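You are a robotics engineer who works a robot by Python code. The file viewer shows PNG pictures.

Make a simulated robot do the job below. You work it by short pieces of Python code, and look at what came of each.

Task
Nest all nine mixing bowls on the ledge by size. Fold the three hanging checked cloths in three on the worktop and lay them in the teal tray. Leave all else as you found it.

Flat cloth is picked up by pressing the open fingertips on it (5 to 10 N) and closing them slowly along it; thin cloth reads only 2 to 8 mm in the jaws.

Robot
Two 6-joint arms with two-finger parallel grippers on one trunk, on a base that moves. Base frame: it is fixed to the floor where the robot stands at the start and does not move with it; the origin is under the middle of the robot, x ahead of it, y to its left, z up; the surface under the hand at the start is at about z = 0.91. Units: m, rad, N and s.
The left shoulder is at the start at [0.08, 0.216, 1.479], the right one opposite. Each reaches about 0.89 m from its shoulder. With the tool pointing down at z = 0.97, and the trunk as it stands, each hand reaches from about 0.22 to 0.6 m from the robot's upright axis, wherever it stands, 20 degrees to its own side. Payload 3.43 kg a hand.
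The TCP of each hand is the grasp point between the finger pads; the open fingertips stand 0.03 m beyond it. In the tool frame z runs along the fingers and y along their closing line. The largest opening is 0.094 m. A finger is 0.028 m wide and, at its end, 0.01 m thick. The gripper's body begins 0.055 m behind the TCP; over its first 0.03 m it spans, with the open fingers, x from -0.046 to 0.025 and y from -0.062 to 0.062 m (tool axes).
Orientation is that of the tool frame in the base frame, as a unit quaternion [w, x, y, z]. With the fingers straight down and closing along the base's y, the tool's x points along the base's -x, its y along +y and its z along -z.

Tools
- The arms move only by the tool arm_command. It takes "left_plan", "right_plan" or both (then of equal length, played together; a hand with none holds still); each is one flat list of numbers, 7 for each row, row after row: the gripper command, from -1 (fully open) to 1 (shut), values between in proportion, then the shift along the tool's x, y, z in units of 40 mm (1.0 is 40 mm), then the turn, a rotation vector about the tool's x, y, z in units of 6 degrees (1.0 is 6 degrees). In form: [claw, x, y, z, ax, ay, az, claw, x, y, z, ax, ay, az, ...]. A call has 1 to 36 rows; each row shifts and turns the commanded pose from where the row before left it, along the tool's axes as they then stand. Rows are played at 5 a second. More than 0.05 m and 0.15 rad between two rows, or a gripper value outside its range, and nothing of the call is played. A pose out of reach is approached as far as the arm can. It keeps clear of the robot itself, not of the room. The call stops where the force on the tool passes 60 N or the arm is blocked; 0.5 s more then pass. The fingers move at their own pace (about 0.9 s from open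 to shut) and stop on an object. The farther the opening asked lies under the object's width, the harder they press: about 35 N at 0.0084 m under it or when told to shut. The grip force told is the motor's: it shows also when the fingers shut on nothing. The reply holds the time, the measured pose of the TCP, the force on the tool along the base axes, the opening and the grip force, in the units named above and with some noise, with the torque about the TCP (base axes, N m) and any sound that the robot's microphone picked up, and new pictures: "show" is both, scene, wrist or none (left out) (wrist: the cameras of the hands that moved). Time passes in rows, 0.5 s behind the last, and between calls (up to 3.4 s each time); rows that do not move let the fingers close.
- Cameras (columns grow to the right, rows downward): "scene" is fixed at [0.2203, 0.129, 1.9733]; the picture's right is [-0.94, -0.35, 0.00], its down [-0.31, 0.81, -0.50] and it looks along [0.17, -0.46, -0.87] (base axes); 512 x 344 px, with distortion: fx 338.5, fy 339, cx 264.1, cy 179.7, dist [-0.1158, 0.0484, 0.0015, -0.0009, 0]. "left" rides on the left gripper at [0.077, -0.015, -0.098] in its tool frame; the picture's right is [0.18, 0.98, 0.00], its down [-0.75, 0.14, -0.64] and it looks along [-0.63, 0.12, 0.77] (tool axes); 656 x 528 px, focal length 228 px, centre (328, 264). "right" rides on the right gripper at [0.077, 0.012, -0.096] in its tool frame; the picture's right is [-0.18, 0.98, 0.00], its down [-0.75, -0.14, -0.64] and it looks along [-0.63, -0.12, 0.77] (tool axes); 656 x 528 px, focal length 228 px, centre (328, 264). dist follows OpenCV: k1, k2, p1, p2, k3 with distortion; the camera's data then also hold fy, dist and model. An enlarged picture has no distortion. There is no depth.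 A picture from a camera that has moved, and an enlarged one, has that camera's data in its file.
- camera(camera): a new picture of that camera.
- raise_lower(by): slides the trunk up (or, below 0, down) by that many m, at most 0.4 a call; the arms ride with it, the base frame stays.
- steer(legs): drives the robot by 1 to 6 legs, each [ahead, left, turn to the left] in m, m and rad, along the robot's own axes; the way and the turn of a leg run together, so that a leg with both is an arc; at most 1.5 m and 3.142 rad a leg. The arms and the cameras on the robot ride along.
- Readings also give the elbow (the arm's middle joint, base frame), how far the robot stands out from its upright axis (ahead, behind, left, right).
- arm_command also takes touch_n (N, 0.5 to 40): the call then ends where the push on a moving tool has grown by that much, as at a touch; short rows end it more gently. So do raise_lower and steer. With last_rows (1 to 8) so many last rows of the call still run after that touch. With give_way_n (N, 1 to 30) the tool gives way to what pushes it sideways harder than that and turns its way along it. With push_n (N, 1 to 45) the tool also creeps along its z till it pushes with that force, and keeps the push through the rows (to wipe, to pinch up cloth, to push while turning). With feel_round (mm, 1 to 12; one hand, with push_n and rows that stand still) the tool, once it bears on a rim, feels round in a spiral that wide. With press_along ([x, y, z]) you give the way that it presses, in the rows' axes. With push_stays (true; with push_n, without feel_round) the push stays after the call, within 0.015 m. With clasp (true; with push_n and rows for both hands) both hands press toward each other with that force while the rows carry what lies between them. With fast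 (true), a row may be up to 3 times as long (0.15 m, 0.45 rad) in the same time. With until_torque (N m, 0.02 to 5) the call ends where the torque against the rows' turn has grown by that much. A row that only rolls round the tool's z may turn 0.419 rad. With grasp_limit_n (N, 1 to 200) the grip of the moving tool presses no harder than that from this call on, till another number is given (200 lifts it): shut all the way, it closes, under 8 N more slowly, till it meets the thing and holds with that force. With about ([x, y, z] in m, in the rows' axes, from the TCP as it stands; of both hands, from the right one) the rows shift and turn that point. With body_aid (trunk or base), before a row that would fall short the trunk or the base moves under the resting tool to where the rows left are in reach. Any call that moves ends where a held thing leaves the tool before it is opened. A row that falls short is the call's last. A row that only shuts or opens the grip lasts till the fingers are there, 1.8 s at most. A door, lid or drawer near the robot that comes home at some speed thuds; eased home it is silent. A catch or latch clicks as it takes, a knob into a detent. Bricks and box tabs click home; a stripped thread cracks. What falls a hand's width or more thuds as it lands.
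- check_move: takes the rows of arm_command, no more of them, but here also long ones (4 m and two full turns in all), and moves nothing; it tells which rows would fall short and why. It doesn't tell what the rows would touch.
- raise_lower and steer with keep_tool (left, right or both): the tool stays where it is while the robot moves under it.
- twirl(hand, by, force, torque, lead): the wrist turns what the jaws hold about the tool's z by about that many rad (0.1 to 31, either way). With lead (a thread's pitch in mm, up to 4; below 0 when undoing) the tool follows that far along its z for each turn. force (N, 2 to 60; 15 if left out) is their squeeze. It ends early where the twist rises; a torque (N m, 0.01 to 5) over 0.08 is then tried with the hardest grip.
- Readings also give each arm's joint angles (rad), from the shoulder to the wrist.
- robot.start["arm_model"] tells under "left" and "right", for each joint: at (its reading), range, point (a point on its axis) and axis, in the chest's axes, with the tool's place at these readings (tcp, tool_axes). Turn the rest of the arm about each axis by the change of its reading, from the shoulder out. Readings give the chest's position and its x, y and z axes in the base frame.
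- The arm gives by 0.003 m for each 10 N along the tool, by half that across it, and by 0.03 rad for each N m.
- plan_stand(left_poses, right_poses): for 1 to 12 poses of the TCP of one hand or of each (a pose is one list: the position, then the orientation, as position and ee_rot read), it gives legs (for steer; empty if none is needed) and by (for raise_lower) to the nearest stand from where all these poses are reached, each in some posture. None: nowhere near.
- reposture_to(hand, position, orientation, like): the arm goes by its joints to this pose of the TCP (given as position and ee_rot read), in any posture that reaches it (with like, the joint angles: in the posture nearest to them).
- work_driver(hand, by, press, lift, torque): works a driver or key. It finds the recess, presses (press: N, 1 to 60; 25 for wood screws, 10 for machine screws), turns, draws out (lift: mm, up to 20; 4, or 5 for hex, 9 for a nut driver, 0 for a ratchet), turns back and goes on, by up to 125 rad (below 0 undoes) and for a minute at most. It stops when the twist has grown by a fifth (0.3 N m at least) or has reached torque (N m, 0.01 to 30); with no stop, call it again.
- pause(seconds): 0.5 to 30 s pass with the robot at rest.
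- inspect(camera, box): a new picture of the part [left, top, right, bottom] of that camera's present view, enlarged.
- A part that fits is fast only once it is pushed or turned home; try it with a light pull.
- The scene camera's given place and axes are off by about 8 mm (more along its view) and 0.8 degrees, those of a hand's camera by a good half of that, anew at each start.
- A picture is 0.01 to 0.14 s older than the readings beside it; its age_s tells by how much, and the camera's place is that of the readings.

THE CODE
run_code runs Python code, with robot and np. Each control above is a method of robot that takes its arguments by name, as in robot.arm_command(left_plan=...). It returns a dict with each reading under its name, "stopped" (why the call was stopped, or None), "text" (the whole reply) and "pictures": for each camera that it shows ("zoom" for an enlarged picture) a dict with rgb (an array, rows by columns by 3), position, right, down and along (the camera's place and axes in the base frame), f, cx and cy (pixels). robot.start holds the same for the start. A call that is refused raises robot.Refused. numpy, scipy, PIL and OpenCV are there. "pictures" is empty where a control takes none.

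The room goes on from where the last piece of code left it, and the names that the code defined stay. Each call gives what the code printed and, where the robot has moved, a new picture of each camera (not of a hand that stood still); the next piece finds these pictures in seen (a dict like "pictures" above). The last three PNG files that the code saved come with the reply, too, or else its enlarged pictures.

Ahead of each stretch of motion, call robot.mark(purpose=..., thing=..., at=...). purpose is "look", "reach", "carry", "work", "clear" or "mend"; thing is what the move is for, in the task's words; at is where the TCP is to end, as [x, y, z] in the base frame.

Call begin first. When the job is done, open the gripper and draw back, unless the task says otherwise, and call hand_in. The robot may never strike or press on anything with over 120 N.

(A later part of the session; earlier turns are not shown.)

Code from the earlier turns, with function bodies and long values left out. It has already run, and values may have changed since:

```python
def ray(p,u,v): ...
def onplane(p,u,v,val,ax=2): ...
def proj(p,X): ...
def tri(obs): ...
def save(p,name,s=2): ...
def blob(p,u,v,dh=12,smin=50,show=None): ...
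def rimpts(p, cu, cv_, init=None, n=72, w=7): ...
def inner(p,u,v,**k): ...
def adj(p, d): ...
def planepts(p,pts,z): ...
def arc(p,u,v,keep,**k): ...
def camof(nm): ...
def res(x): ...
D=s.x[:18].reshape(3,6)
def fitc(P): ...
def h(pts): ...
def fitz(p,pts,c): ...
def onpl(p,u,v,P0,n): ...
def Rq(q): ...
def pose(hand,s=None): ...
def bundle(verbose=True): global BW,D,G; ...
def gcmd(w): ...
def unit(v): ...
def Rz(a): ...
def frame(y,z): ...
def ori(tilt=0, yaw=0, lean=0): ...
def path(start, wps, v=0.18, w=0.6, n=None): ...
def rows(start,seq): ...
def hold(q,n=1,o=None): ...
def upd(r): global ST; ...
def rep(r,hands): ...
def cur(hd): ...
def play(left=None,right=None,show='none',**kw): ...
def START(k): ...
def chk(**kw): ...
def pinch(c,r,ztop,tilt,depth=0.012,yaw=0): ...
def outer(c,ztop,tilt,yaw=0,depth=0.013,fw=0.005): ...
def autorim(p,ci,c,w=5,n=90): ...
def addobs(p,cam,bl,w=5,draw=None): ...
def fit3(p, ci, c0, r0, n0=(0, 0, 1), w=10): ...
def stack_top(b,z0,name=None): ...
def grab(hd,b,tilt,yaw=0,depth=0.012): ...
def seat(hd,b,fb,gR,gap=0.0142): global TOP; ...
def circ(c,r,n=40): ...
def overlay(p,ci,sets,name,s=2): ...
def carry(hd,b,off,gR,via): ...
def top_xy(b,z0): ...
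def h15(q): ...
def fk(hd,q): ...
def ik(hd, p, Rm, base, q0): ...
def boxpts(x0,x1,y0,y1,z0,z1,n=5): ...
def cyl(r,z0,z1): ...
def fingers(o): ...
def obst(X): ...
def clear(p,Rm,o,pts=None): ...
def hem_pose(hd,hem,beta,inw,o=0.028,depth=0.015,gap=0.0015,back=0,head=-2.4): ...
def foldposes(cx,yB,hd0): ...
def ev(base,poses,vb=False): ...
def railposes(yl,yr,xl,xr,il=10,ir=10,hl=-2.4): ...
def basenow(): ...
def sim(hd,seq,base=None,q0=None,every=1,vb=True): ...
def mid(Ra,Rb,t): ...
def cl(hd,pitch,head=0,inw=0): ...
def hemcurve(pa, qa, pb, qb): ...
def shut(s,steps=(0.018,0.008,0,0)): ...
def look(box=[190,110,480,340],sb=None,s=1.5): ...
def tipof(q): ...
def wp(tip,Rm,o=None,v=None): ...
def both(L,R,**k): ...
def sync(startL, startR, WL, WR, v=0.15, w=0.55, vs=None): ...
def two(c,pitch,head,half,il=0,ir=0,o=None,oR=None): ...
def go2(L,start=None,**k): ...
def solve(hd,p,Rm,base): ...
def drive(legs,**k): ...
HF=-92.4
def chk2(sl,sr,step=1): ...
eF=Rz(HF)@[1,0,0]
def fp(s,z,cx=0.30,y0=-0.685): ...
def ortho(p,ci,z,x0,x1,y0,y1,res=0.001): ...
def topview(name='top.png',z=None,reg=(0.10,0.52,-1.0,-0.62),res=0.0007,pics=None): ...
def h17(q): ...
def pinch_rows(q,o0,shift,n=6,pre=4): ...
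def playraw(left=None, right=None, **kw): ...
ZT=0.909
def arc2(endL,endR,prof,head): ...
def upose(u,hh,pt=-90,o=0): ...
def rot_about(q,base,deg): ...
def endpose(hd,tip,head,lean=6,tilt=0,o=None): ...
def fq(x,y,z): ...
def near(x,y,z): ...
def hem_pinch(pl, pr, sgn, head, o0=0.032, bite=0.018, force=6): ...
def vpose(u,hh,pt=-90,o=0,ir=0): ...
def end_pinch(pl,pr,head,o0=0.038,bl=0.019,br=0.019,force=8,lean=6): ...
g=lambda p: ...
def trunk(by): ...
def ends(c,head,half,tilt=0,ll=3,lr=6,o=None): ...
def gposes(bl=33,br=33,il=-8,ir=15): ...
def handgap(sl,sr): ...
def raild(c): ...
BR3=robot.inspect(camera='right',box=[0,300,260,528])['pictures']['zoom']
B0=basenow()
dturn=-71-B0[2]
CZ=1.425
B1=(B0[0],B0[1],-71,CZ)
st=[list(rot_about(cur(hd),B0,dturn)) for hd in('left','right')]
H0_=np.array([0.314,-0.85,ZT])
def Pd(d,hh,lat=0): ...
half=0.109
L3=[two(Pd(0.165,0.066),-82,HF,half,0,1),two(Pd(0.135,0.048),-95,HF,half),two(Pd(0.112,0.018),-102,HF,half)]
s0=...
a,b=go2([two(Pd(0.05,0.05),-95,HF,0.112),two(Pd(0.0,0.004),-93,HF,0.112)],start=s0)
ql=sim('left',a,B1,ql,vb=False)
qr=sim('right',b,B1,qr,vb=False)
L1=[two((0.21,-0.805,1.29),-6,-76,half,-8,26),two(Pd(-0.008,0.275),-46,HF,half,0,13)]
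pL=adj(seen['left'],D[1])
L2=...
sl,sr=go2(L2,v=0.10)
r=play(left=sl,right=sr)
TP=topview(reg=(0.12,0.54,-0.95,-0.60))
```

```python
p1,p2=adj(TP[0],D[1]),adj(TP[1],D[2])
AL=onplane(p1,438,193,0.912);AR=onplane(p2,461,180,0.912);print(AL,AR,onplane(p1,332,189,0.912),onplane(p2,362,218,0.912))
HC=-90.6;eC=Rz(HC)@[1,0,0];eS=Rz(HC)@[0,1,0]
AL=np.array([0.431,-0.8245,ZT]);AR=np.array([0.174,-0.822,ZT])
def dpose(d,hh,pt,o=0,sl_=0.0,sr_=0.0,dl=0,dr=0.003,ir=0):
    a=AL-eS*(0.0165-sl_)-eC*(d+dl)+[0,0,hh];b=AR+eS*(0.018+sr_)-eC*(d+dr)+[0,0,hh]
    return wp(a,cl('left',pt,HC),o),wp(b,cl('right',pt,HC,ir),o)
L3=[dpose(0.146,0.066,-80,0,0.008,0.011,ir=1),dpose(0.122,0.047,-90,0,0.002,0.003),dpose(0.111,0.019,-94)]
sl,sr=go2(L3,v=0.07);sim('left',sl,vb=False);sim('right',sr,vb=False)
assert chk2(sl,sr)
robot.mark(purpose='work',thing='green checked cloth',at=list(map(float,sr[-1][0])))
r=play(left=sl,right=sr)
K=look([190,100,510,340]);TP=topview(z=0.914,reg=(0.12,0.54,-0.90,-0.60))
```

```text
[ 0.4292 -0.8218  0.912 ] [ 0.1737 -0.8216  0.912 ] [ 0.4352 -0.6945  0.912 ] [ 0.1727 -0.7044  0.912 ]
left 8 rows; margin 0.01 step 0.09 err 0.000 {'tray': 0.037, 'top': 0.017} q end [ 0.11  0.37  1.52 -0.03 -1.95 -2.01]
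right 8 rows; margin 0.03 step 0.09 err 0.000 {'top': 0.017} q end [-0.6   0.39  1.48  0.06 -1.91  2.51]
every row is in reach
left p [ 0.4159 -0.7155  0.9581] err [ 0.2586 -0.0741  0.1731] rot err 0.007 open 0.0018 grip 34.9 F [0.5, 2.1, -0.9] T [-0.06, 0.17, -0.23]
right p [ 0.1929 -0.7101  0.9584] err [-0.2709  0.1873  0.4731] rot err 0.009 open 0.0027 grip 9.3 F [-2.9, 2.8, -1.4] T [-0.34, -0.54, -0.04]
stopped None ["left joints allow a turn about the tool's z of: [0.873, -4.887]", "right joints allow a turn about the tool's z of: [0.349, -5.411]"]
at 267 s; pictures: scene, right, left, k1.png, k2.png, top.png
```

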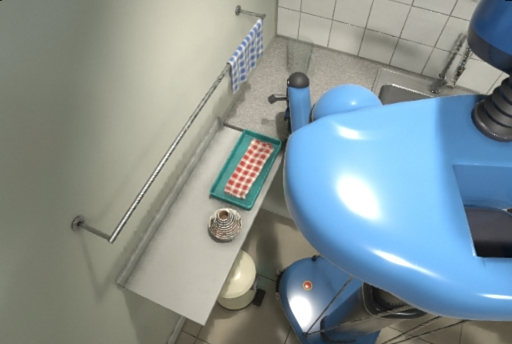

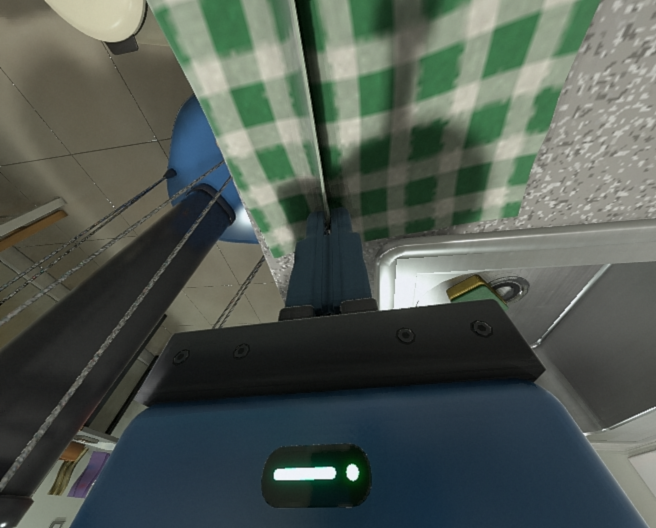

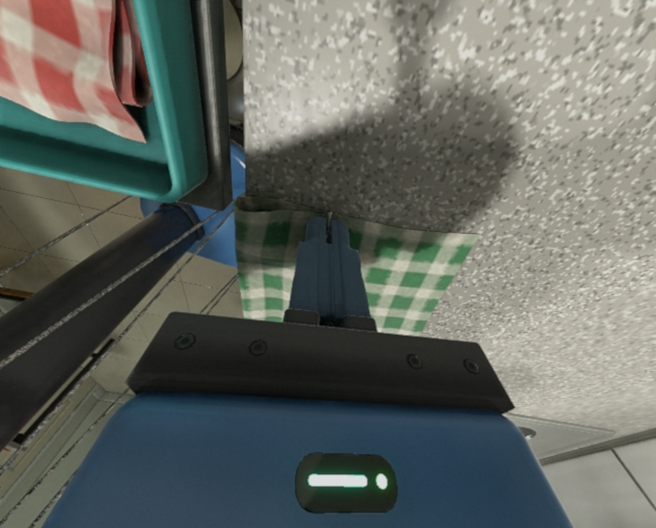

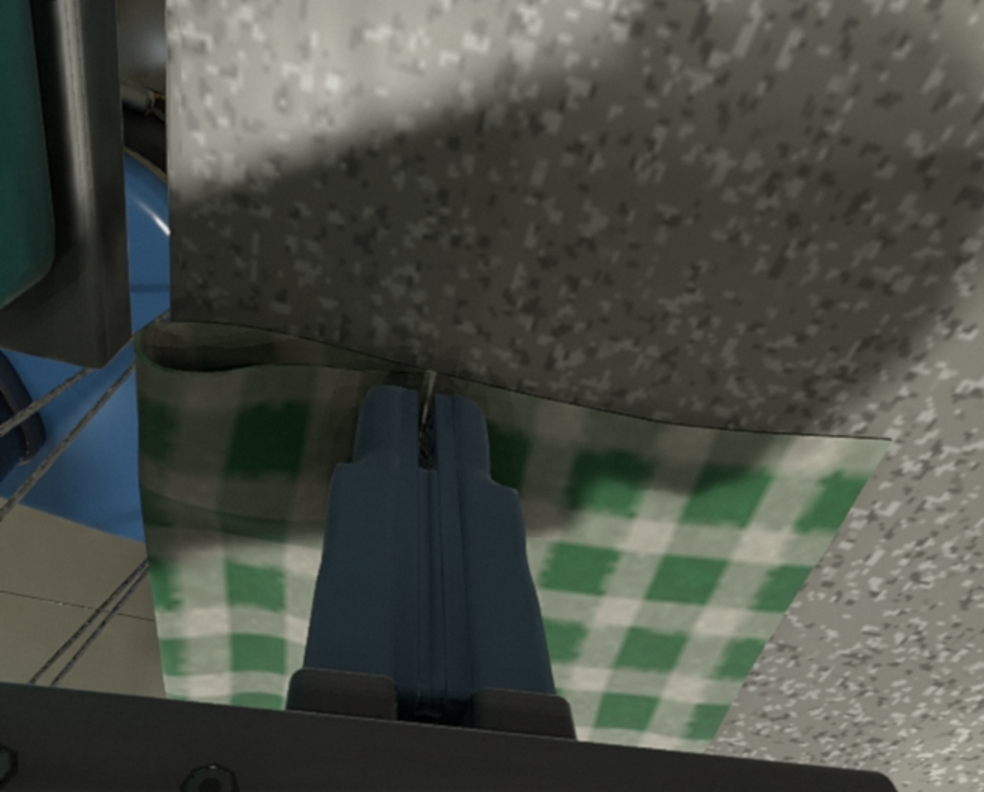

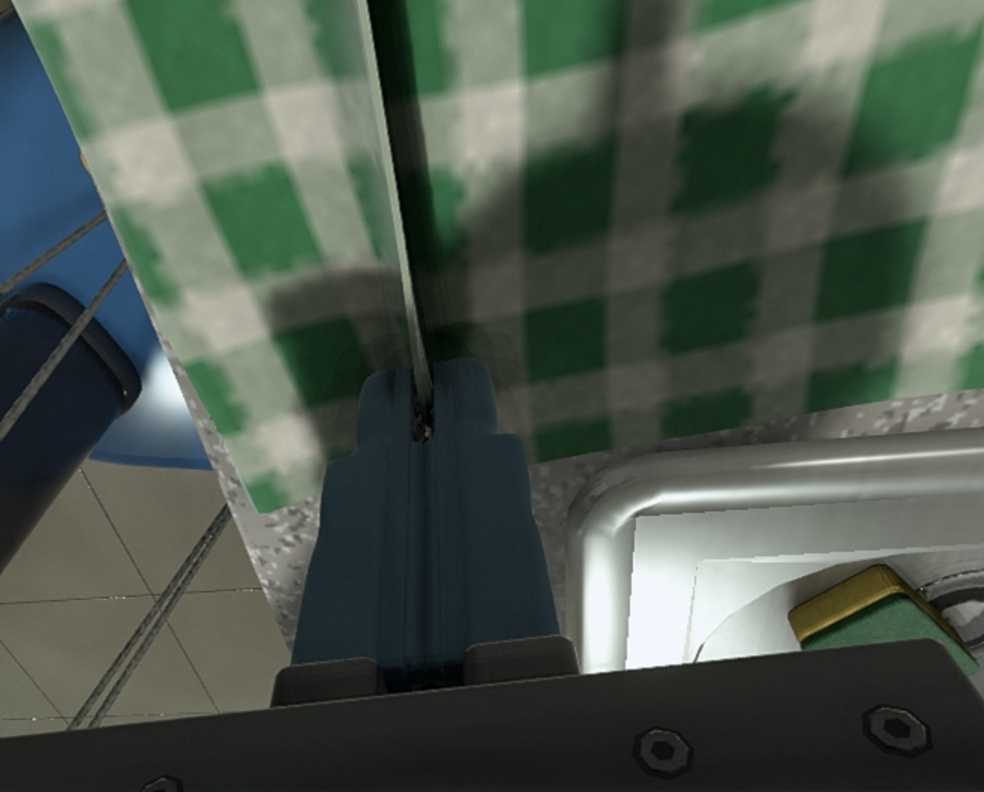

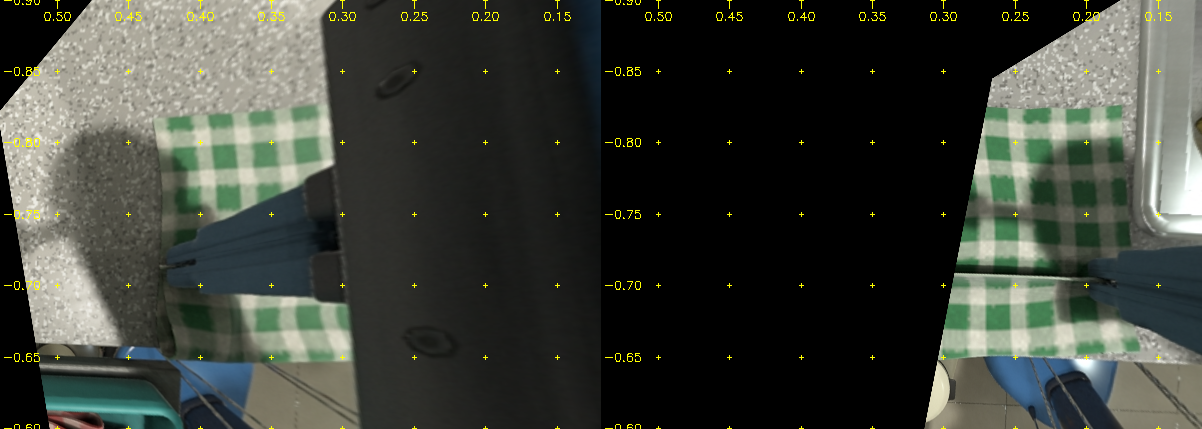

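```python
k1,k2=adj(K[0],D[1]),adj(K[1],D[2]);pR=adj(seen['right'],D[2])
AL=onplane(k1,*h15([890,439]),0.9115);AL2=onplane(k1,*h15([852,503]),0.9115);AR=onplane(pR,517,217,0.9115);AR2=onplane(pR,531,175,0.9115)
print(AL,AL2,AR,AR2)
tL,tR=cur('left'),cur('right')
def rel(q,f,dz,o): return [q[0]+eC*f+[0,0,dz],q[1],o]
W=[(rel(tL,0.007,0,0.016),rel(tR,0.007,0,0.016)),(rel(tL,0.015,0.002,0.026),rel(tR,0.016,0.002,0.026)),(rel(tL,0.026,0.018,0.03),rel(tR,0.027,0.018,0.03))]
sl,sr=go2(W,v=0.05)
robot.mark(purpose='clear',thing='green checked cloth',at=list(map(float,sr[-1][0])))
r=play(left=sl,right=sr)
pl=AL2+eS*((AL-AL2)@eS-0.016);pr=AR2+eS*((AR-AR2)@eS+0.016);print(pl,pr)
robot.mark(purpose='reach',thing='green checked cloth',at=[float(pr[0]),float(pr[1]),0.941])
r=hem_pinch(pl,pr,-1,HC)
K=look([120,90,420,330]);TP=topview(z=0.914,reg=(0.12,0.54,-0.90,-0.60))
```

```text
[ 0.4322 -0.819   0.9115] [ 0.4139 -0.8206  0.9115] [ 0.1731 -0.8289  0.9115] [ 0.2014 -0.8273  0.9115]
left p [ 0.4151 -0.7414  0.9767] err [-0.5277  0.0986  0.6   ] rot err 0.002 open 0.0298 grip 0.0 F [1.9, 2.2, -1.2] T [-0.11, 0.28, -0.33]
right p [ 0.1927 -0.7375  0.9767] err [ 0.0827 -0.4015  0.3   ] rot err 0.008 open 0.0294 grip 0.0 F [-2.9, 1.5, -1.9] T [-0.15, -0.48, -0.04]
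stopped None ["left joints allow a turn about the tool's z of: [0.873, -4.887]", "right joints allow a turn about the tool's z of: [0.524, -5.411]"]
[ 0.4161 -0.8206  0.9115] [ 0.1891 -0.8272  0.9115]
every row is in reach
left p [ 0.4166 -0.8201  0.9451] err [0.456  0.1123 0.1411] rot err 0.006 open 0.0318 grip 0.0 F [0.6, 2.0, -0.2] T [-0.04, 0.05, -0.19]
right p [ 0.1891 -0.8272  0.9449] err [-0.0139 -0.4256 -0.0589] rot err 0.003 open 0.0314 grip 0.1 F [-2.4, 2.5, -0.6] T [-0.36, -0.36, 0.03]
stopped None ["left joints allow a turn about the tool's z of: [1.047, -4.887]", "right joints allow a turn about the tool's z of: [0.524, -5.236]"]
left p [ 0.4158 -0.806   0.9418] err [-0.4958 -0.2869 -3.1589] rot err 0.010 open 0.0075 grip 8.8 F [1.7, -0.7, 6.2] T [0.08, 0.46, -0.17]
right p [ 0.1894 -0.8124  0.941 ] err [ 0.1343 -0.1248 -3.9589] rot err 0.009 open 0.0083 grip 16.6 F [-3.8, 0.3, 6.3] T [-0.21, -0.74, -0.14]
stopped None ["left joints allow a turn about the tool's z of: [1.047, -4.887]", "right joints allow a turn about the tool's z of: [0.524, -5.236]"]
left p [ 0.4167 -0.8052  0.9542] err [ 0.9  0.8 -4.6] rot err 0.004 open 0.0018 grip 34.7 F [-0.2, 0.2, -1.5] T [0.12, -0.03, -0.27]
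right p [ 0.1889 -0.8119  0.9538] err [-0.5  0.5 -4.2] rot err 0.003 open 0.0018 grip 35.1 F [-2.8, 3.7, -2.1] T [-0.54, -0.4, -0.18]
stopped None ["left joints allow a turn about the tool's z of: [1.047, -4.887]", "right joints allow a turn about the tool's z of: [0.524, -5.236]"]
at 275 s; pictures: scene, right, left, k1.png, k2.png, top.png
```

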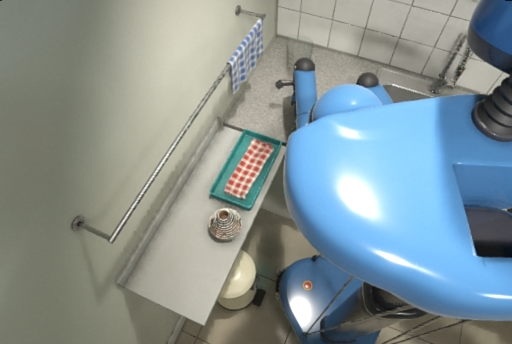

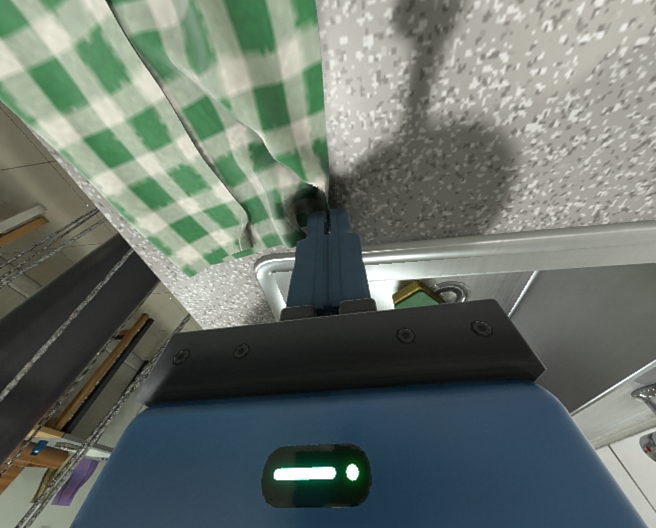

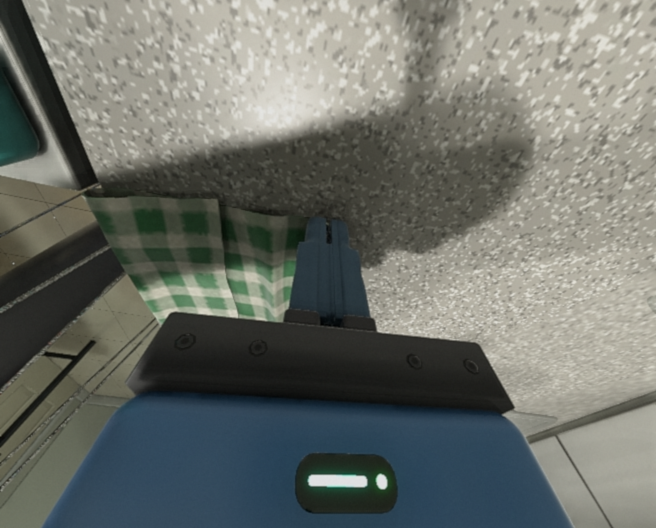

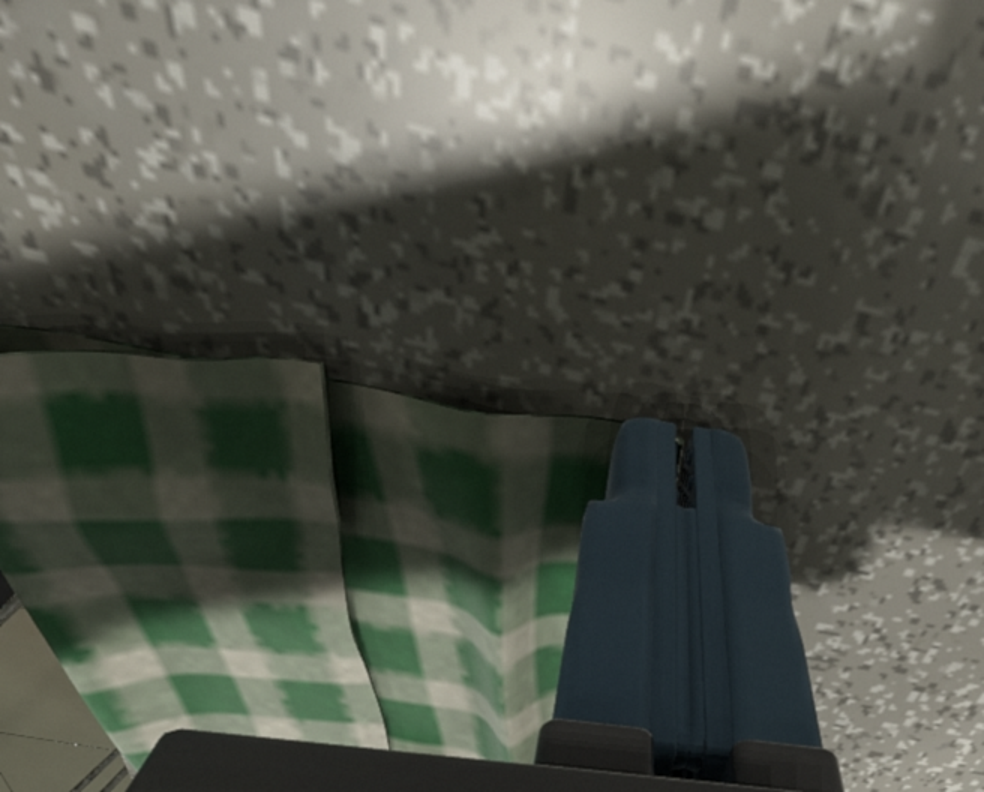

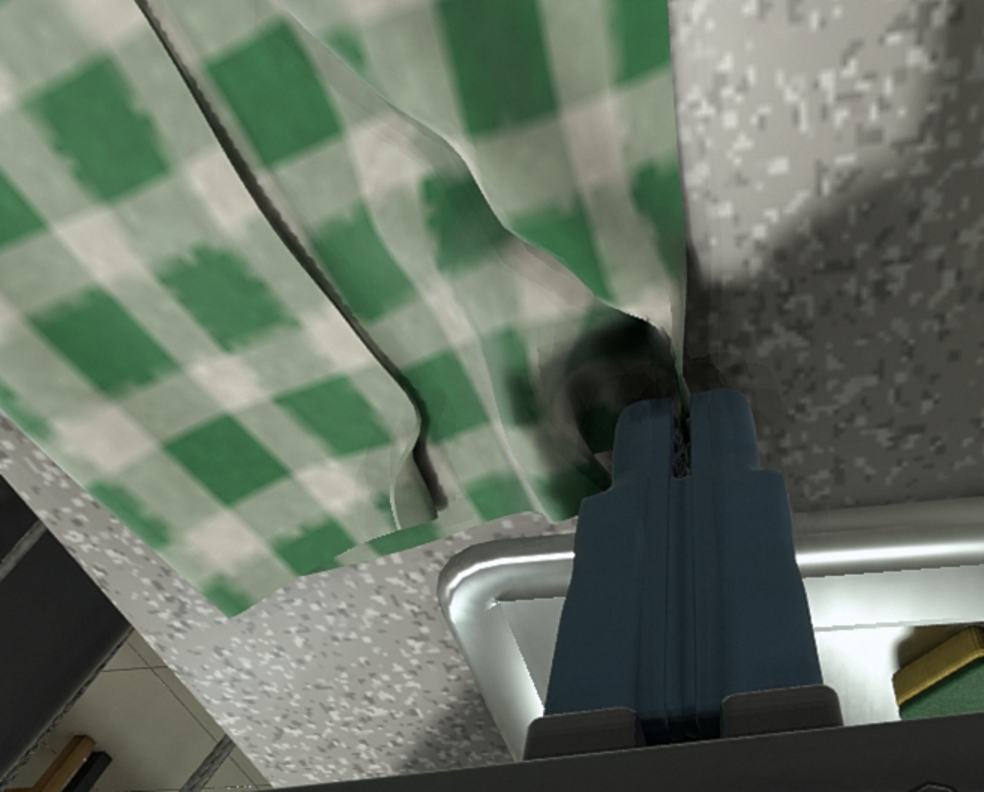

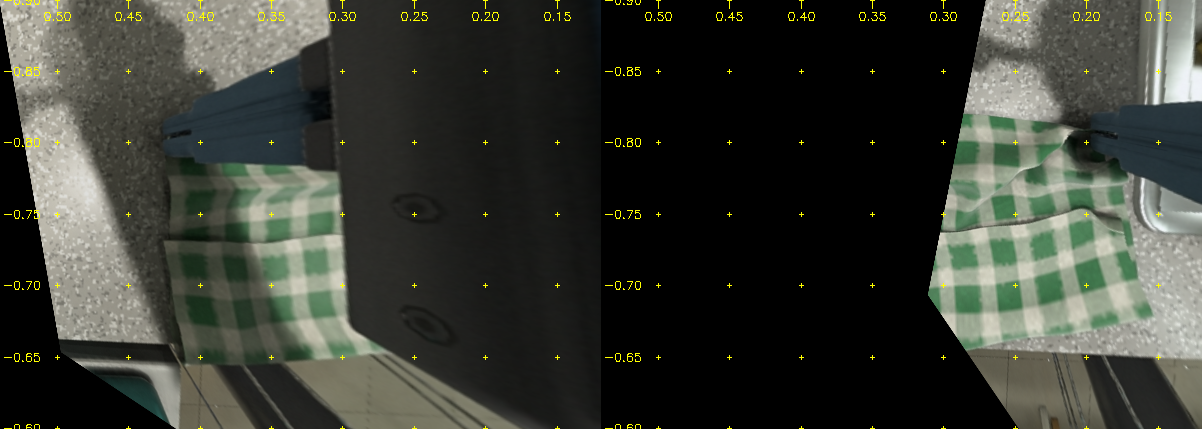

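```python
tL,tR=tipof(cur('left')),tipof(cur('right'));print(tL,tR)
W=[(wp(fq(0.424,-0.838,0.014),cl('left',-84,HC),0),wp(fq(0.197,-0.846,0.014),cl('right',-84,HC),0))]
sl,sr=go2(W,v=0.05);sim('left',sl,vb=False);sim('right',sr,vb=False)
assert chk2(sl,sr)
robot.mark(purpose='work',thing='green checked cloth',at=list(map(float,sr[-1][0])))
r=play(left=sl,right=sr)
K=look([40,90,380,330]);TP=topview(z=0.914,reg=(0.12,0.54,-0.90,-0.60))
```

```text
[ 0.4167 -0.8038  0.9242] [ 0.189  -0.8105  0.9238]
left 5 rows; margin 0.26 step 0.04 err 0.000 {'top': 0.012} q end [ 0.06  0.61  1.1   0.04 -1.61 -1.95]
right 5 rows; margin 0.25 step 0.03 err 0.000 {'top': 0.012} q end [-0.46  0.6   1.12 -0.07 -1.65  2.35]
every row is in reach
left p [ 0.4238 -0.8348  0.9534] err [-0.2328  0.0643  0.5643] rot err 0.002 open 0.0018 grip 34.1 F [1.4, 2.4, -3.3] T [-0.21, 0.17, -0.34]
right p [ 0.1976 -0.8425  0.9524] err [ 0.5672  0.3643 -0.4357] rot err 0.005 open 0.0018 grip 35.2 F [-3.6, 4.0, -1.5] T [-0.57, -0.67, -0.09]
stopped None ["left joints allow a turn about the tool's z of: [1.047, -4.887]", "right joints allow a turn about the tool's z of: [0.524, -5.236]"]
at 276 s; pictures: scene, right, left, k1.png, k2.png, top.png
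```

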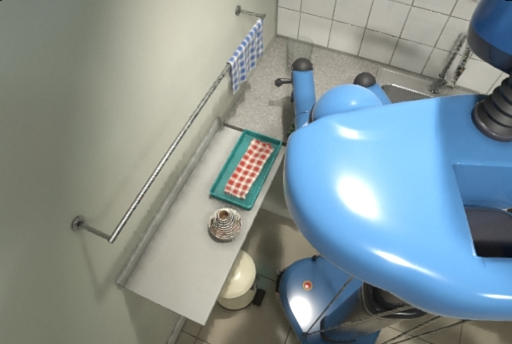

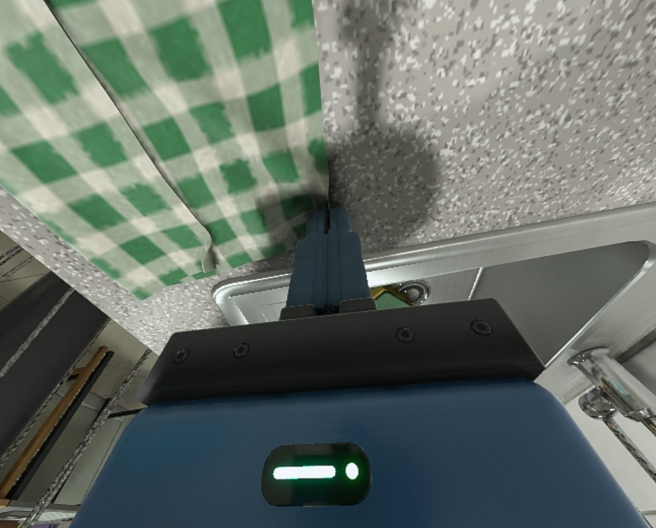

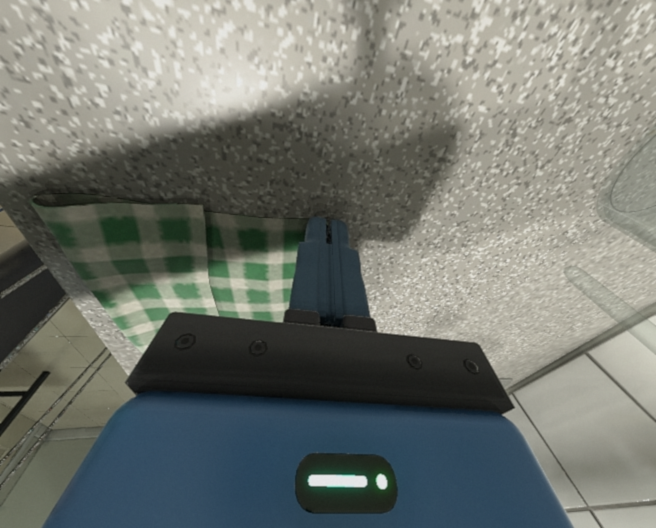

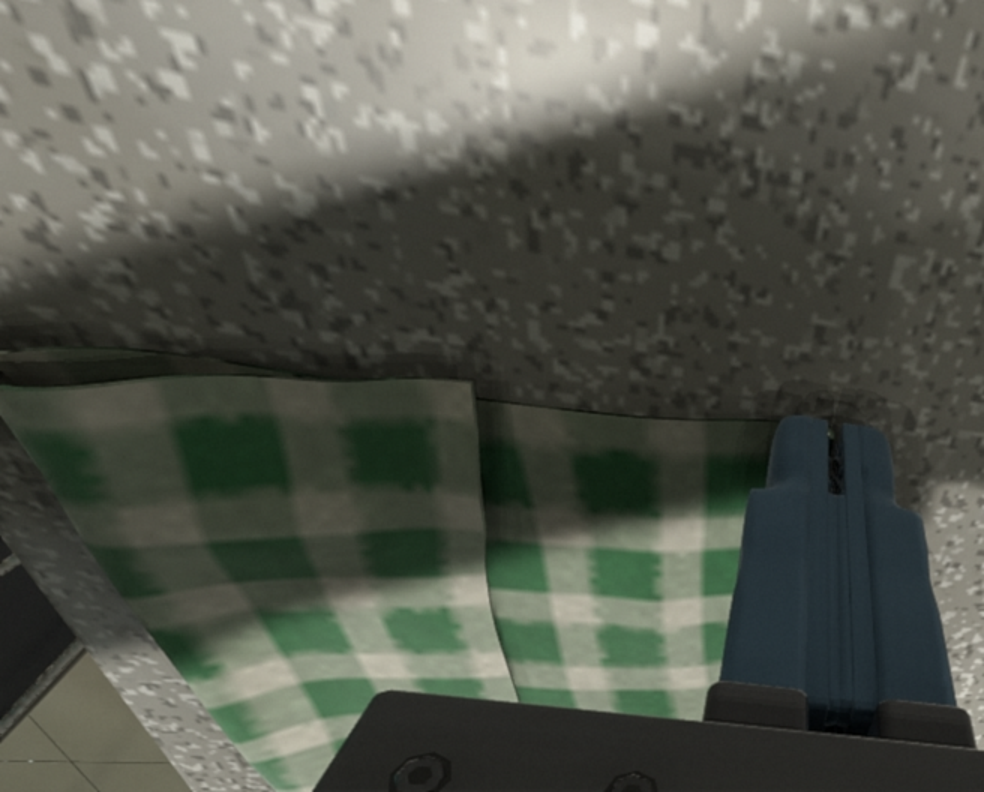

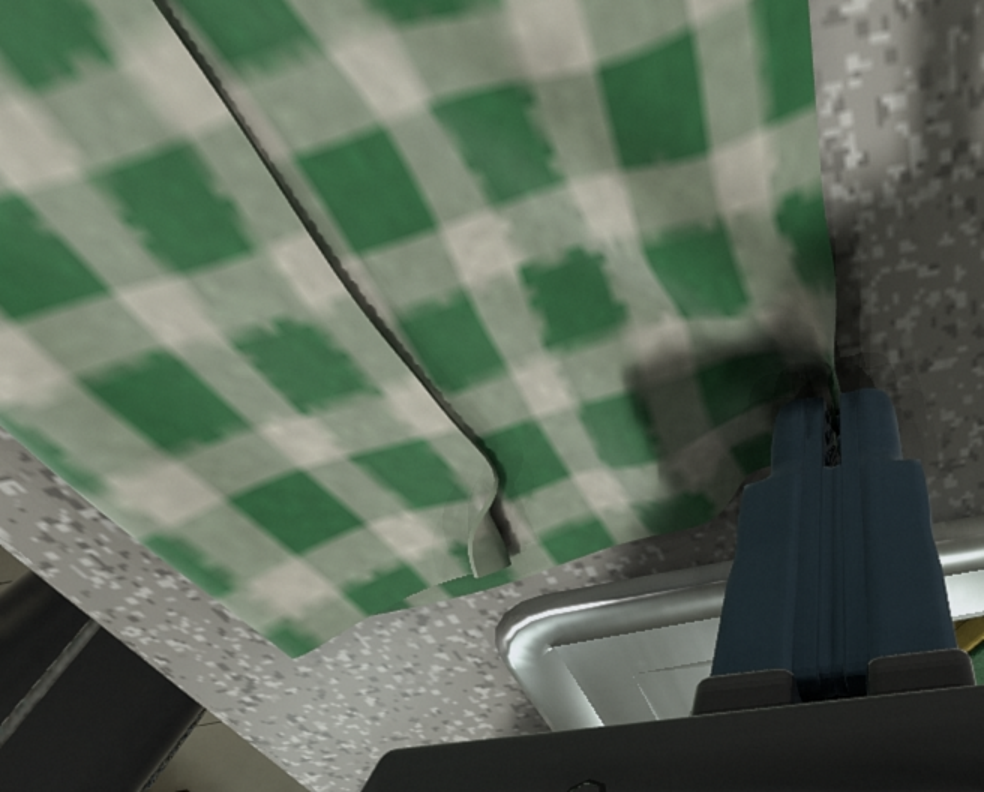

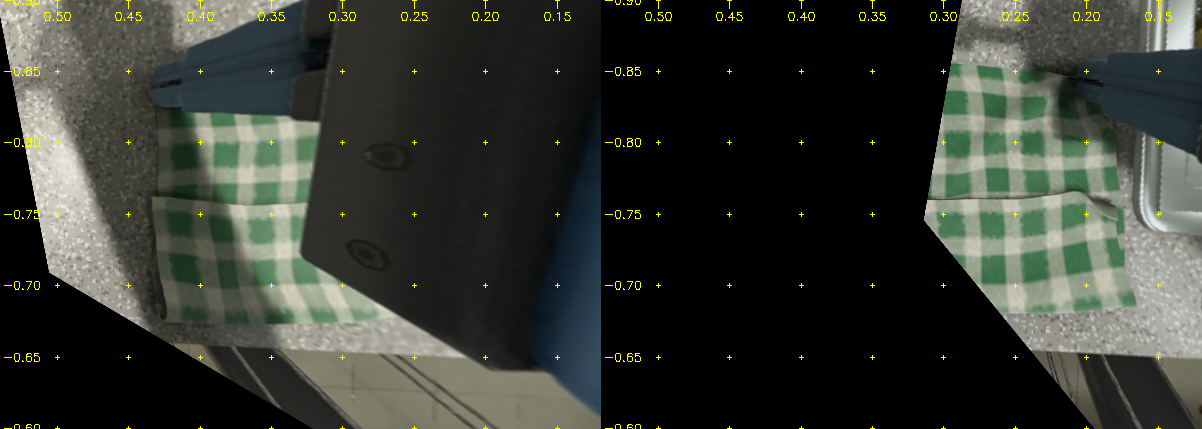

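```python
Z2=robot.inspect(camera='right',box=[160,220,250,295])['pictures']['zoom'];save(g(Z2),'k2.png',1.5)
pL=adj(seen['left'],D[1]);pR=adj(seen['right'],D[2])
FL_=onplane(pL,33,203,0.917);FR_=onplane(pR,143,300,0.915);print(FL_,FR_,onplane(pL,203,205,0.914),onplane(pR,204,271,0.915),onplane(pR,217,268,0.912),onplane(pR,212,237,0.916))
```

```text
[ 0.4268 -0.6791  0.917 ] [ 0.1657 -0.689   0.915 ] [ 0.434  -0.7632  0.914 ] [ 0.1805 -0.7476  0.915 ] [ 0.1785 -0.7557  0.912 ] [ 0.2063 -0.768   0.916 ]
at 276 s; pictures: k2.png
```

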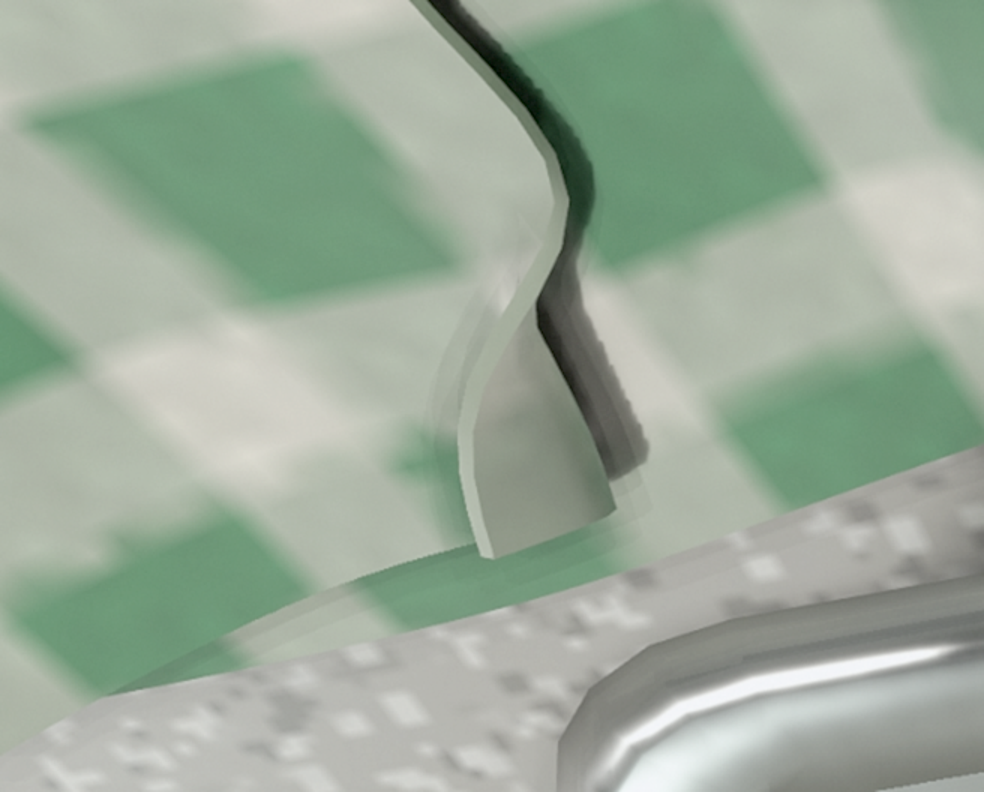

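```python
def vpose(u,hh,pt=-90,o=0,ir=0,t=1):
    a=fq(0.424+(0.419-0.424)*t,-0.678-u,hh);b=fq(0.197+(0.192-0.197)*t,-0.686-u,hh)
    return wp(a,cl('left',pt,HC),o),wp(b,cl('right',pt,HC,ir),o)
sl,sr=go2([vpose(0.143,0.047,-84,t=0.1),vpose(0.098,0.070,-79,t=0.4),vpose(0.050,0.054,-72,ir=1,t=0.8),vpose(0.022,0.021,-68,ir=2)],v=0.07)
sim('left',sl,vb=False);sim('right',sr,vb=False)
assert chk2(sl,sr)
robot.mark(purpose='work',thing='green checked cloth',at=list(map(float,sr[-1][0])))
r=play(left=sl,right=sr)
K=look([220,90,520,330]);TP=topview(z=0.916,reg=(0.12,0.54,-0.90,-0.60))
```

```text
left 14 rows; margin 0.17 step 0.10 err 0.000 {'ledge': 0.041, 'tray': 0.024, 'top': 0.016} q end [ 0.25  0.08  1.86  0.2  -1.61 -2.1 ]
right 14 rows; margin 0.15 step 0.08 err 0.000 {'top': 0.016} q end [-0.78  0.21  1.7  -0.33 -1.69  2.59]
every row is in reach
left p [ 0.4192 -0.689   0.9579] err [ 0.0823 -0.2376  0.0845] rot err 0.002 open 0.0011 grip 32.8 F [-0.4, 0.7, -2.0] T [-0.14, -0.12, -0.15]
right p [ 0.1897 -0.6972  0.9578] err [-1.3707 -0.4417  0.0014] rot err 0.002 open 0.0018 grip 34.8 F [-1.0, 3.0, -0.7] T [-0.3, -0.28, 0.07]
stopped None ["left joints allow a turn about the tool's z of: [0.873, -5.061]", "right joints allow a turn about the tool's z of: [0.349, -5.585]"]
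at 281 s; pictures: scene, right, left, k1.png, k2.png, top.png
```

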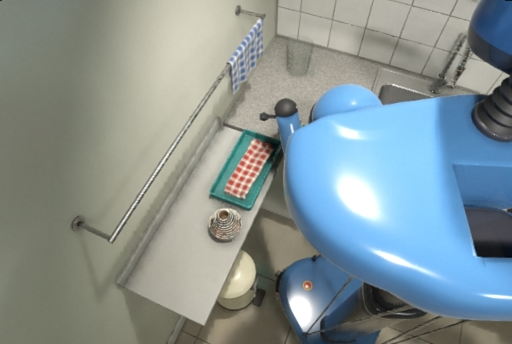

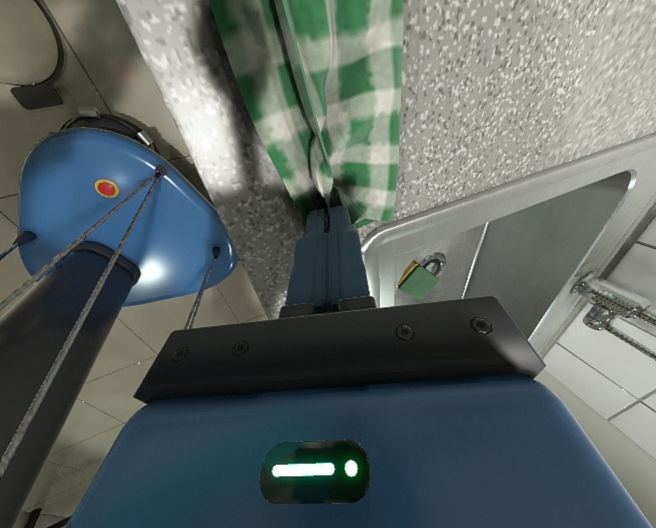

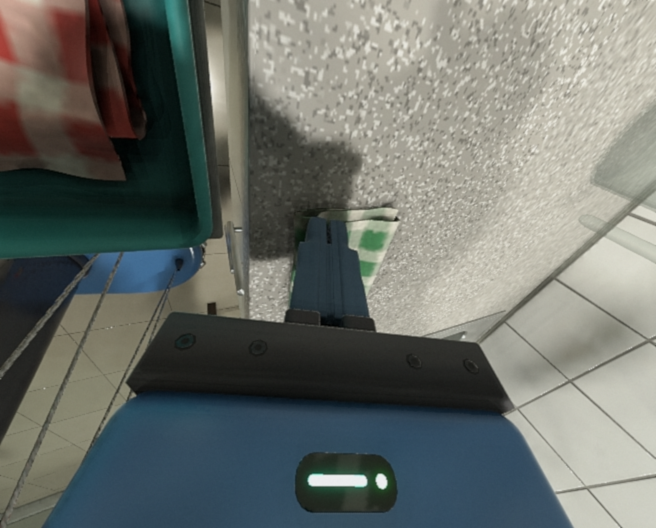

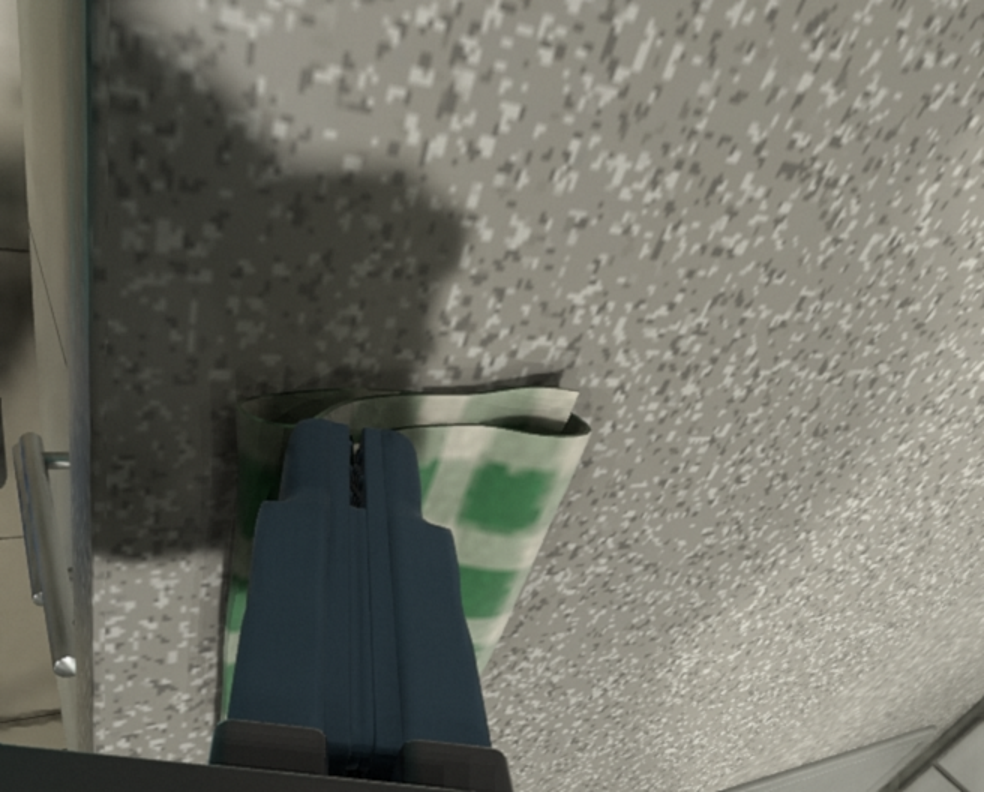

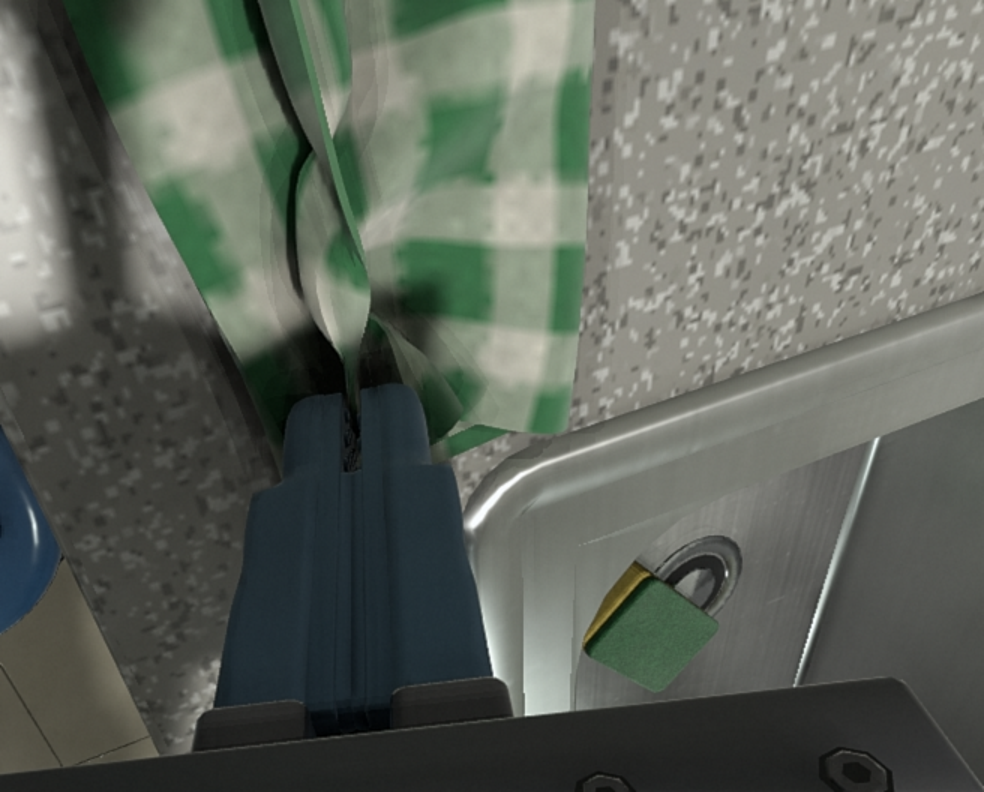

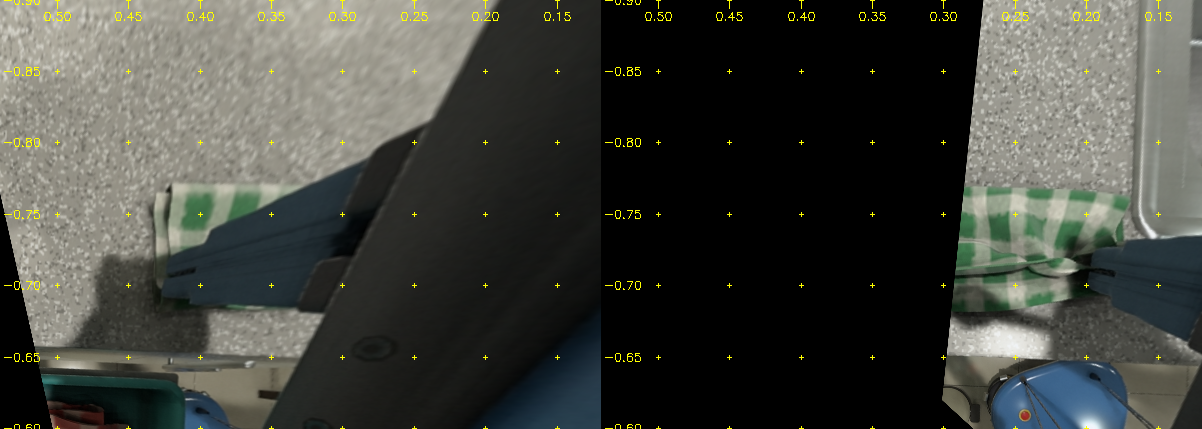

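```python
sl,sr=go2([vpose(0.015,0.019,-65,ir=2)],v=0.03)
robot.mark(purpose='work',thing='green checked cloth',at=list(map(float,sr[-1][0])))
q=vpose(0.015,0.020,-65,0.014,2)
a,b=go2([vpose(0.009,0.020,-65,0.02,2),vpose(0.003,0.024,-65,0.024,2),vpose(0.0,0.048,-70,0.028,2)],start=q,v=0.05)
r=play(left=sl+hold(q[0],3)+a,right=sr+hold(q[1],3)+b)
sl,sr=go2([(endpose('left',fq(0.422,-0.724,0.045),HC,o=0.04),endpose('right',fq(0.182,-0.722,0.045),HC,o=0.04))],v=0.1,w=0.7)
sim('left',sl,vb=False);sim('right',sr,vb=False)
assert chk2(sl,sr)
robot.mark(purpose='reach',thing='folded green cloth',at=list(map(float,sr[-1][0]-[0,0,0.04])))
r=play(left=sl,right=sr)
K=look([150,90,510,330]);TP=topview(z=0.916,reg=(0.12,0.54,-0.85,-0.60))
```

```text
left p [ 0.4194 -0.6679  0.9851] err [ 0.2926 -0.16   -0.0908] rot err 0.005 open 0.027 grip 0.0 F [0.0, 2.0, -2.4] T [-0.32, 0.05, -0.35]
right p [ 0.1917 -0.6759  0.9849] err [ 0.6395 -0.1648 -0.2736] rot err 0.007 open 0.0307 grip 0.0 F [-1.8, 2.3, -1.2] T [-0.42, -0.32, -0.02]
stopped None ["left joints allow a turn about the tool's z of: [0.873, -5.061]", "right joints allow a turn about the tool's z of: [0.349, -5.585]"]
left 13 rows; margin 0.02 step 0.15 err 0.000 {'ledge': 0.041, 'tray': 0.012, 'top': 0.039} q end [ 0.17  0.41  1.54  0.1  -1.99 -0.45]
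right 13 rows; margin 0.10 step 0.14 err 0.000 {'top': 0.038} q end [-0.55  0.33  1.66  0.07 -1.9   0.9 ]
every row is in reach
left p [ 0.4246 -0.7238  0.9839] err [-0.5357  0.2328  0.0643] rot err 0.007 open 0.0402 grip 0.1 F [1.9, 1.9, 0.2] T [-0.26, 0.32, -0.03]
right p [ 0.179  -0.7219  0.9837] err [ 0.1357  0.0672 -0.1357] rot err 0.006 open 0.0426 grip 0.1 F [-0.7, -0.5, 1.1] T [0.05, -0.22, 0.0]
stopped None ["left joints allow a turn about the tool's z of: [2.443, -3.316]", "right joints allow a turn about the tool's z of: [2.094, -3.84]"]
at 288 s; pictures: scene, right, left, k1.png, k2.png, top.png
```

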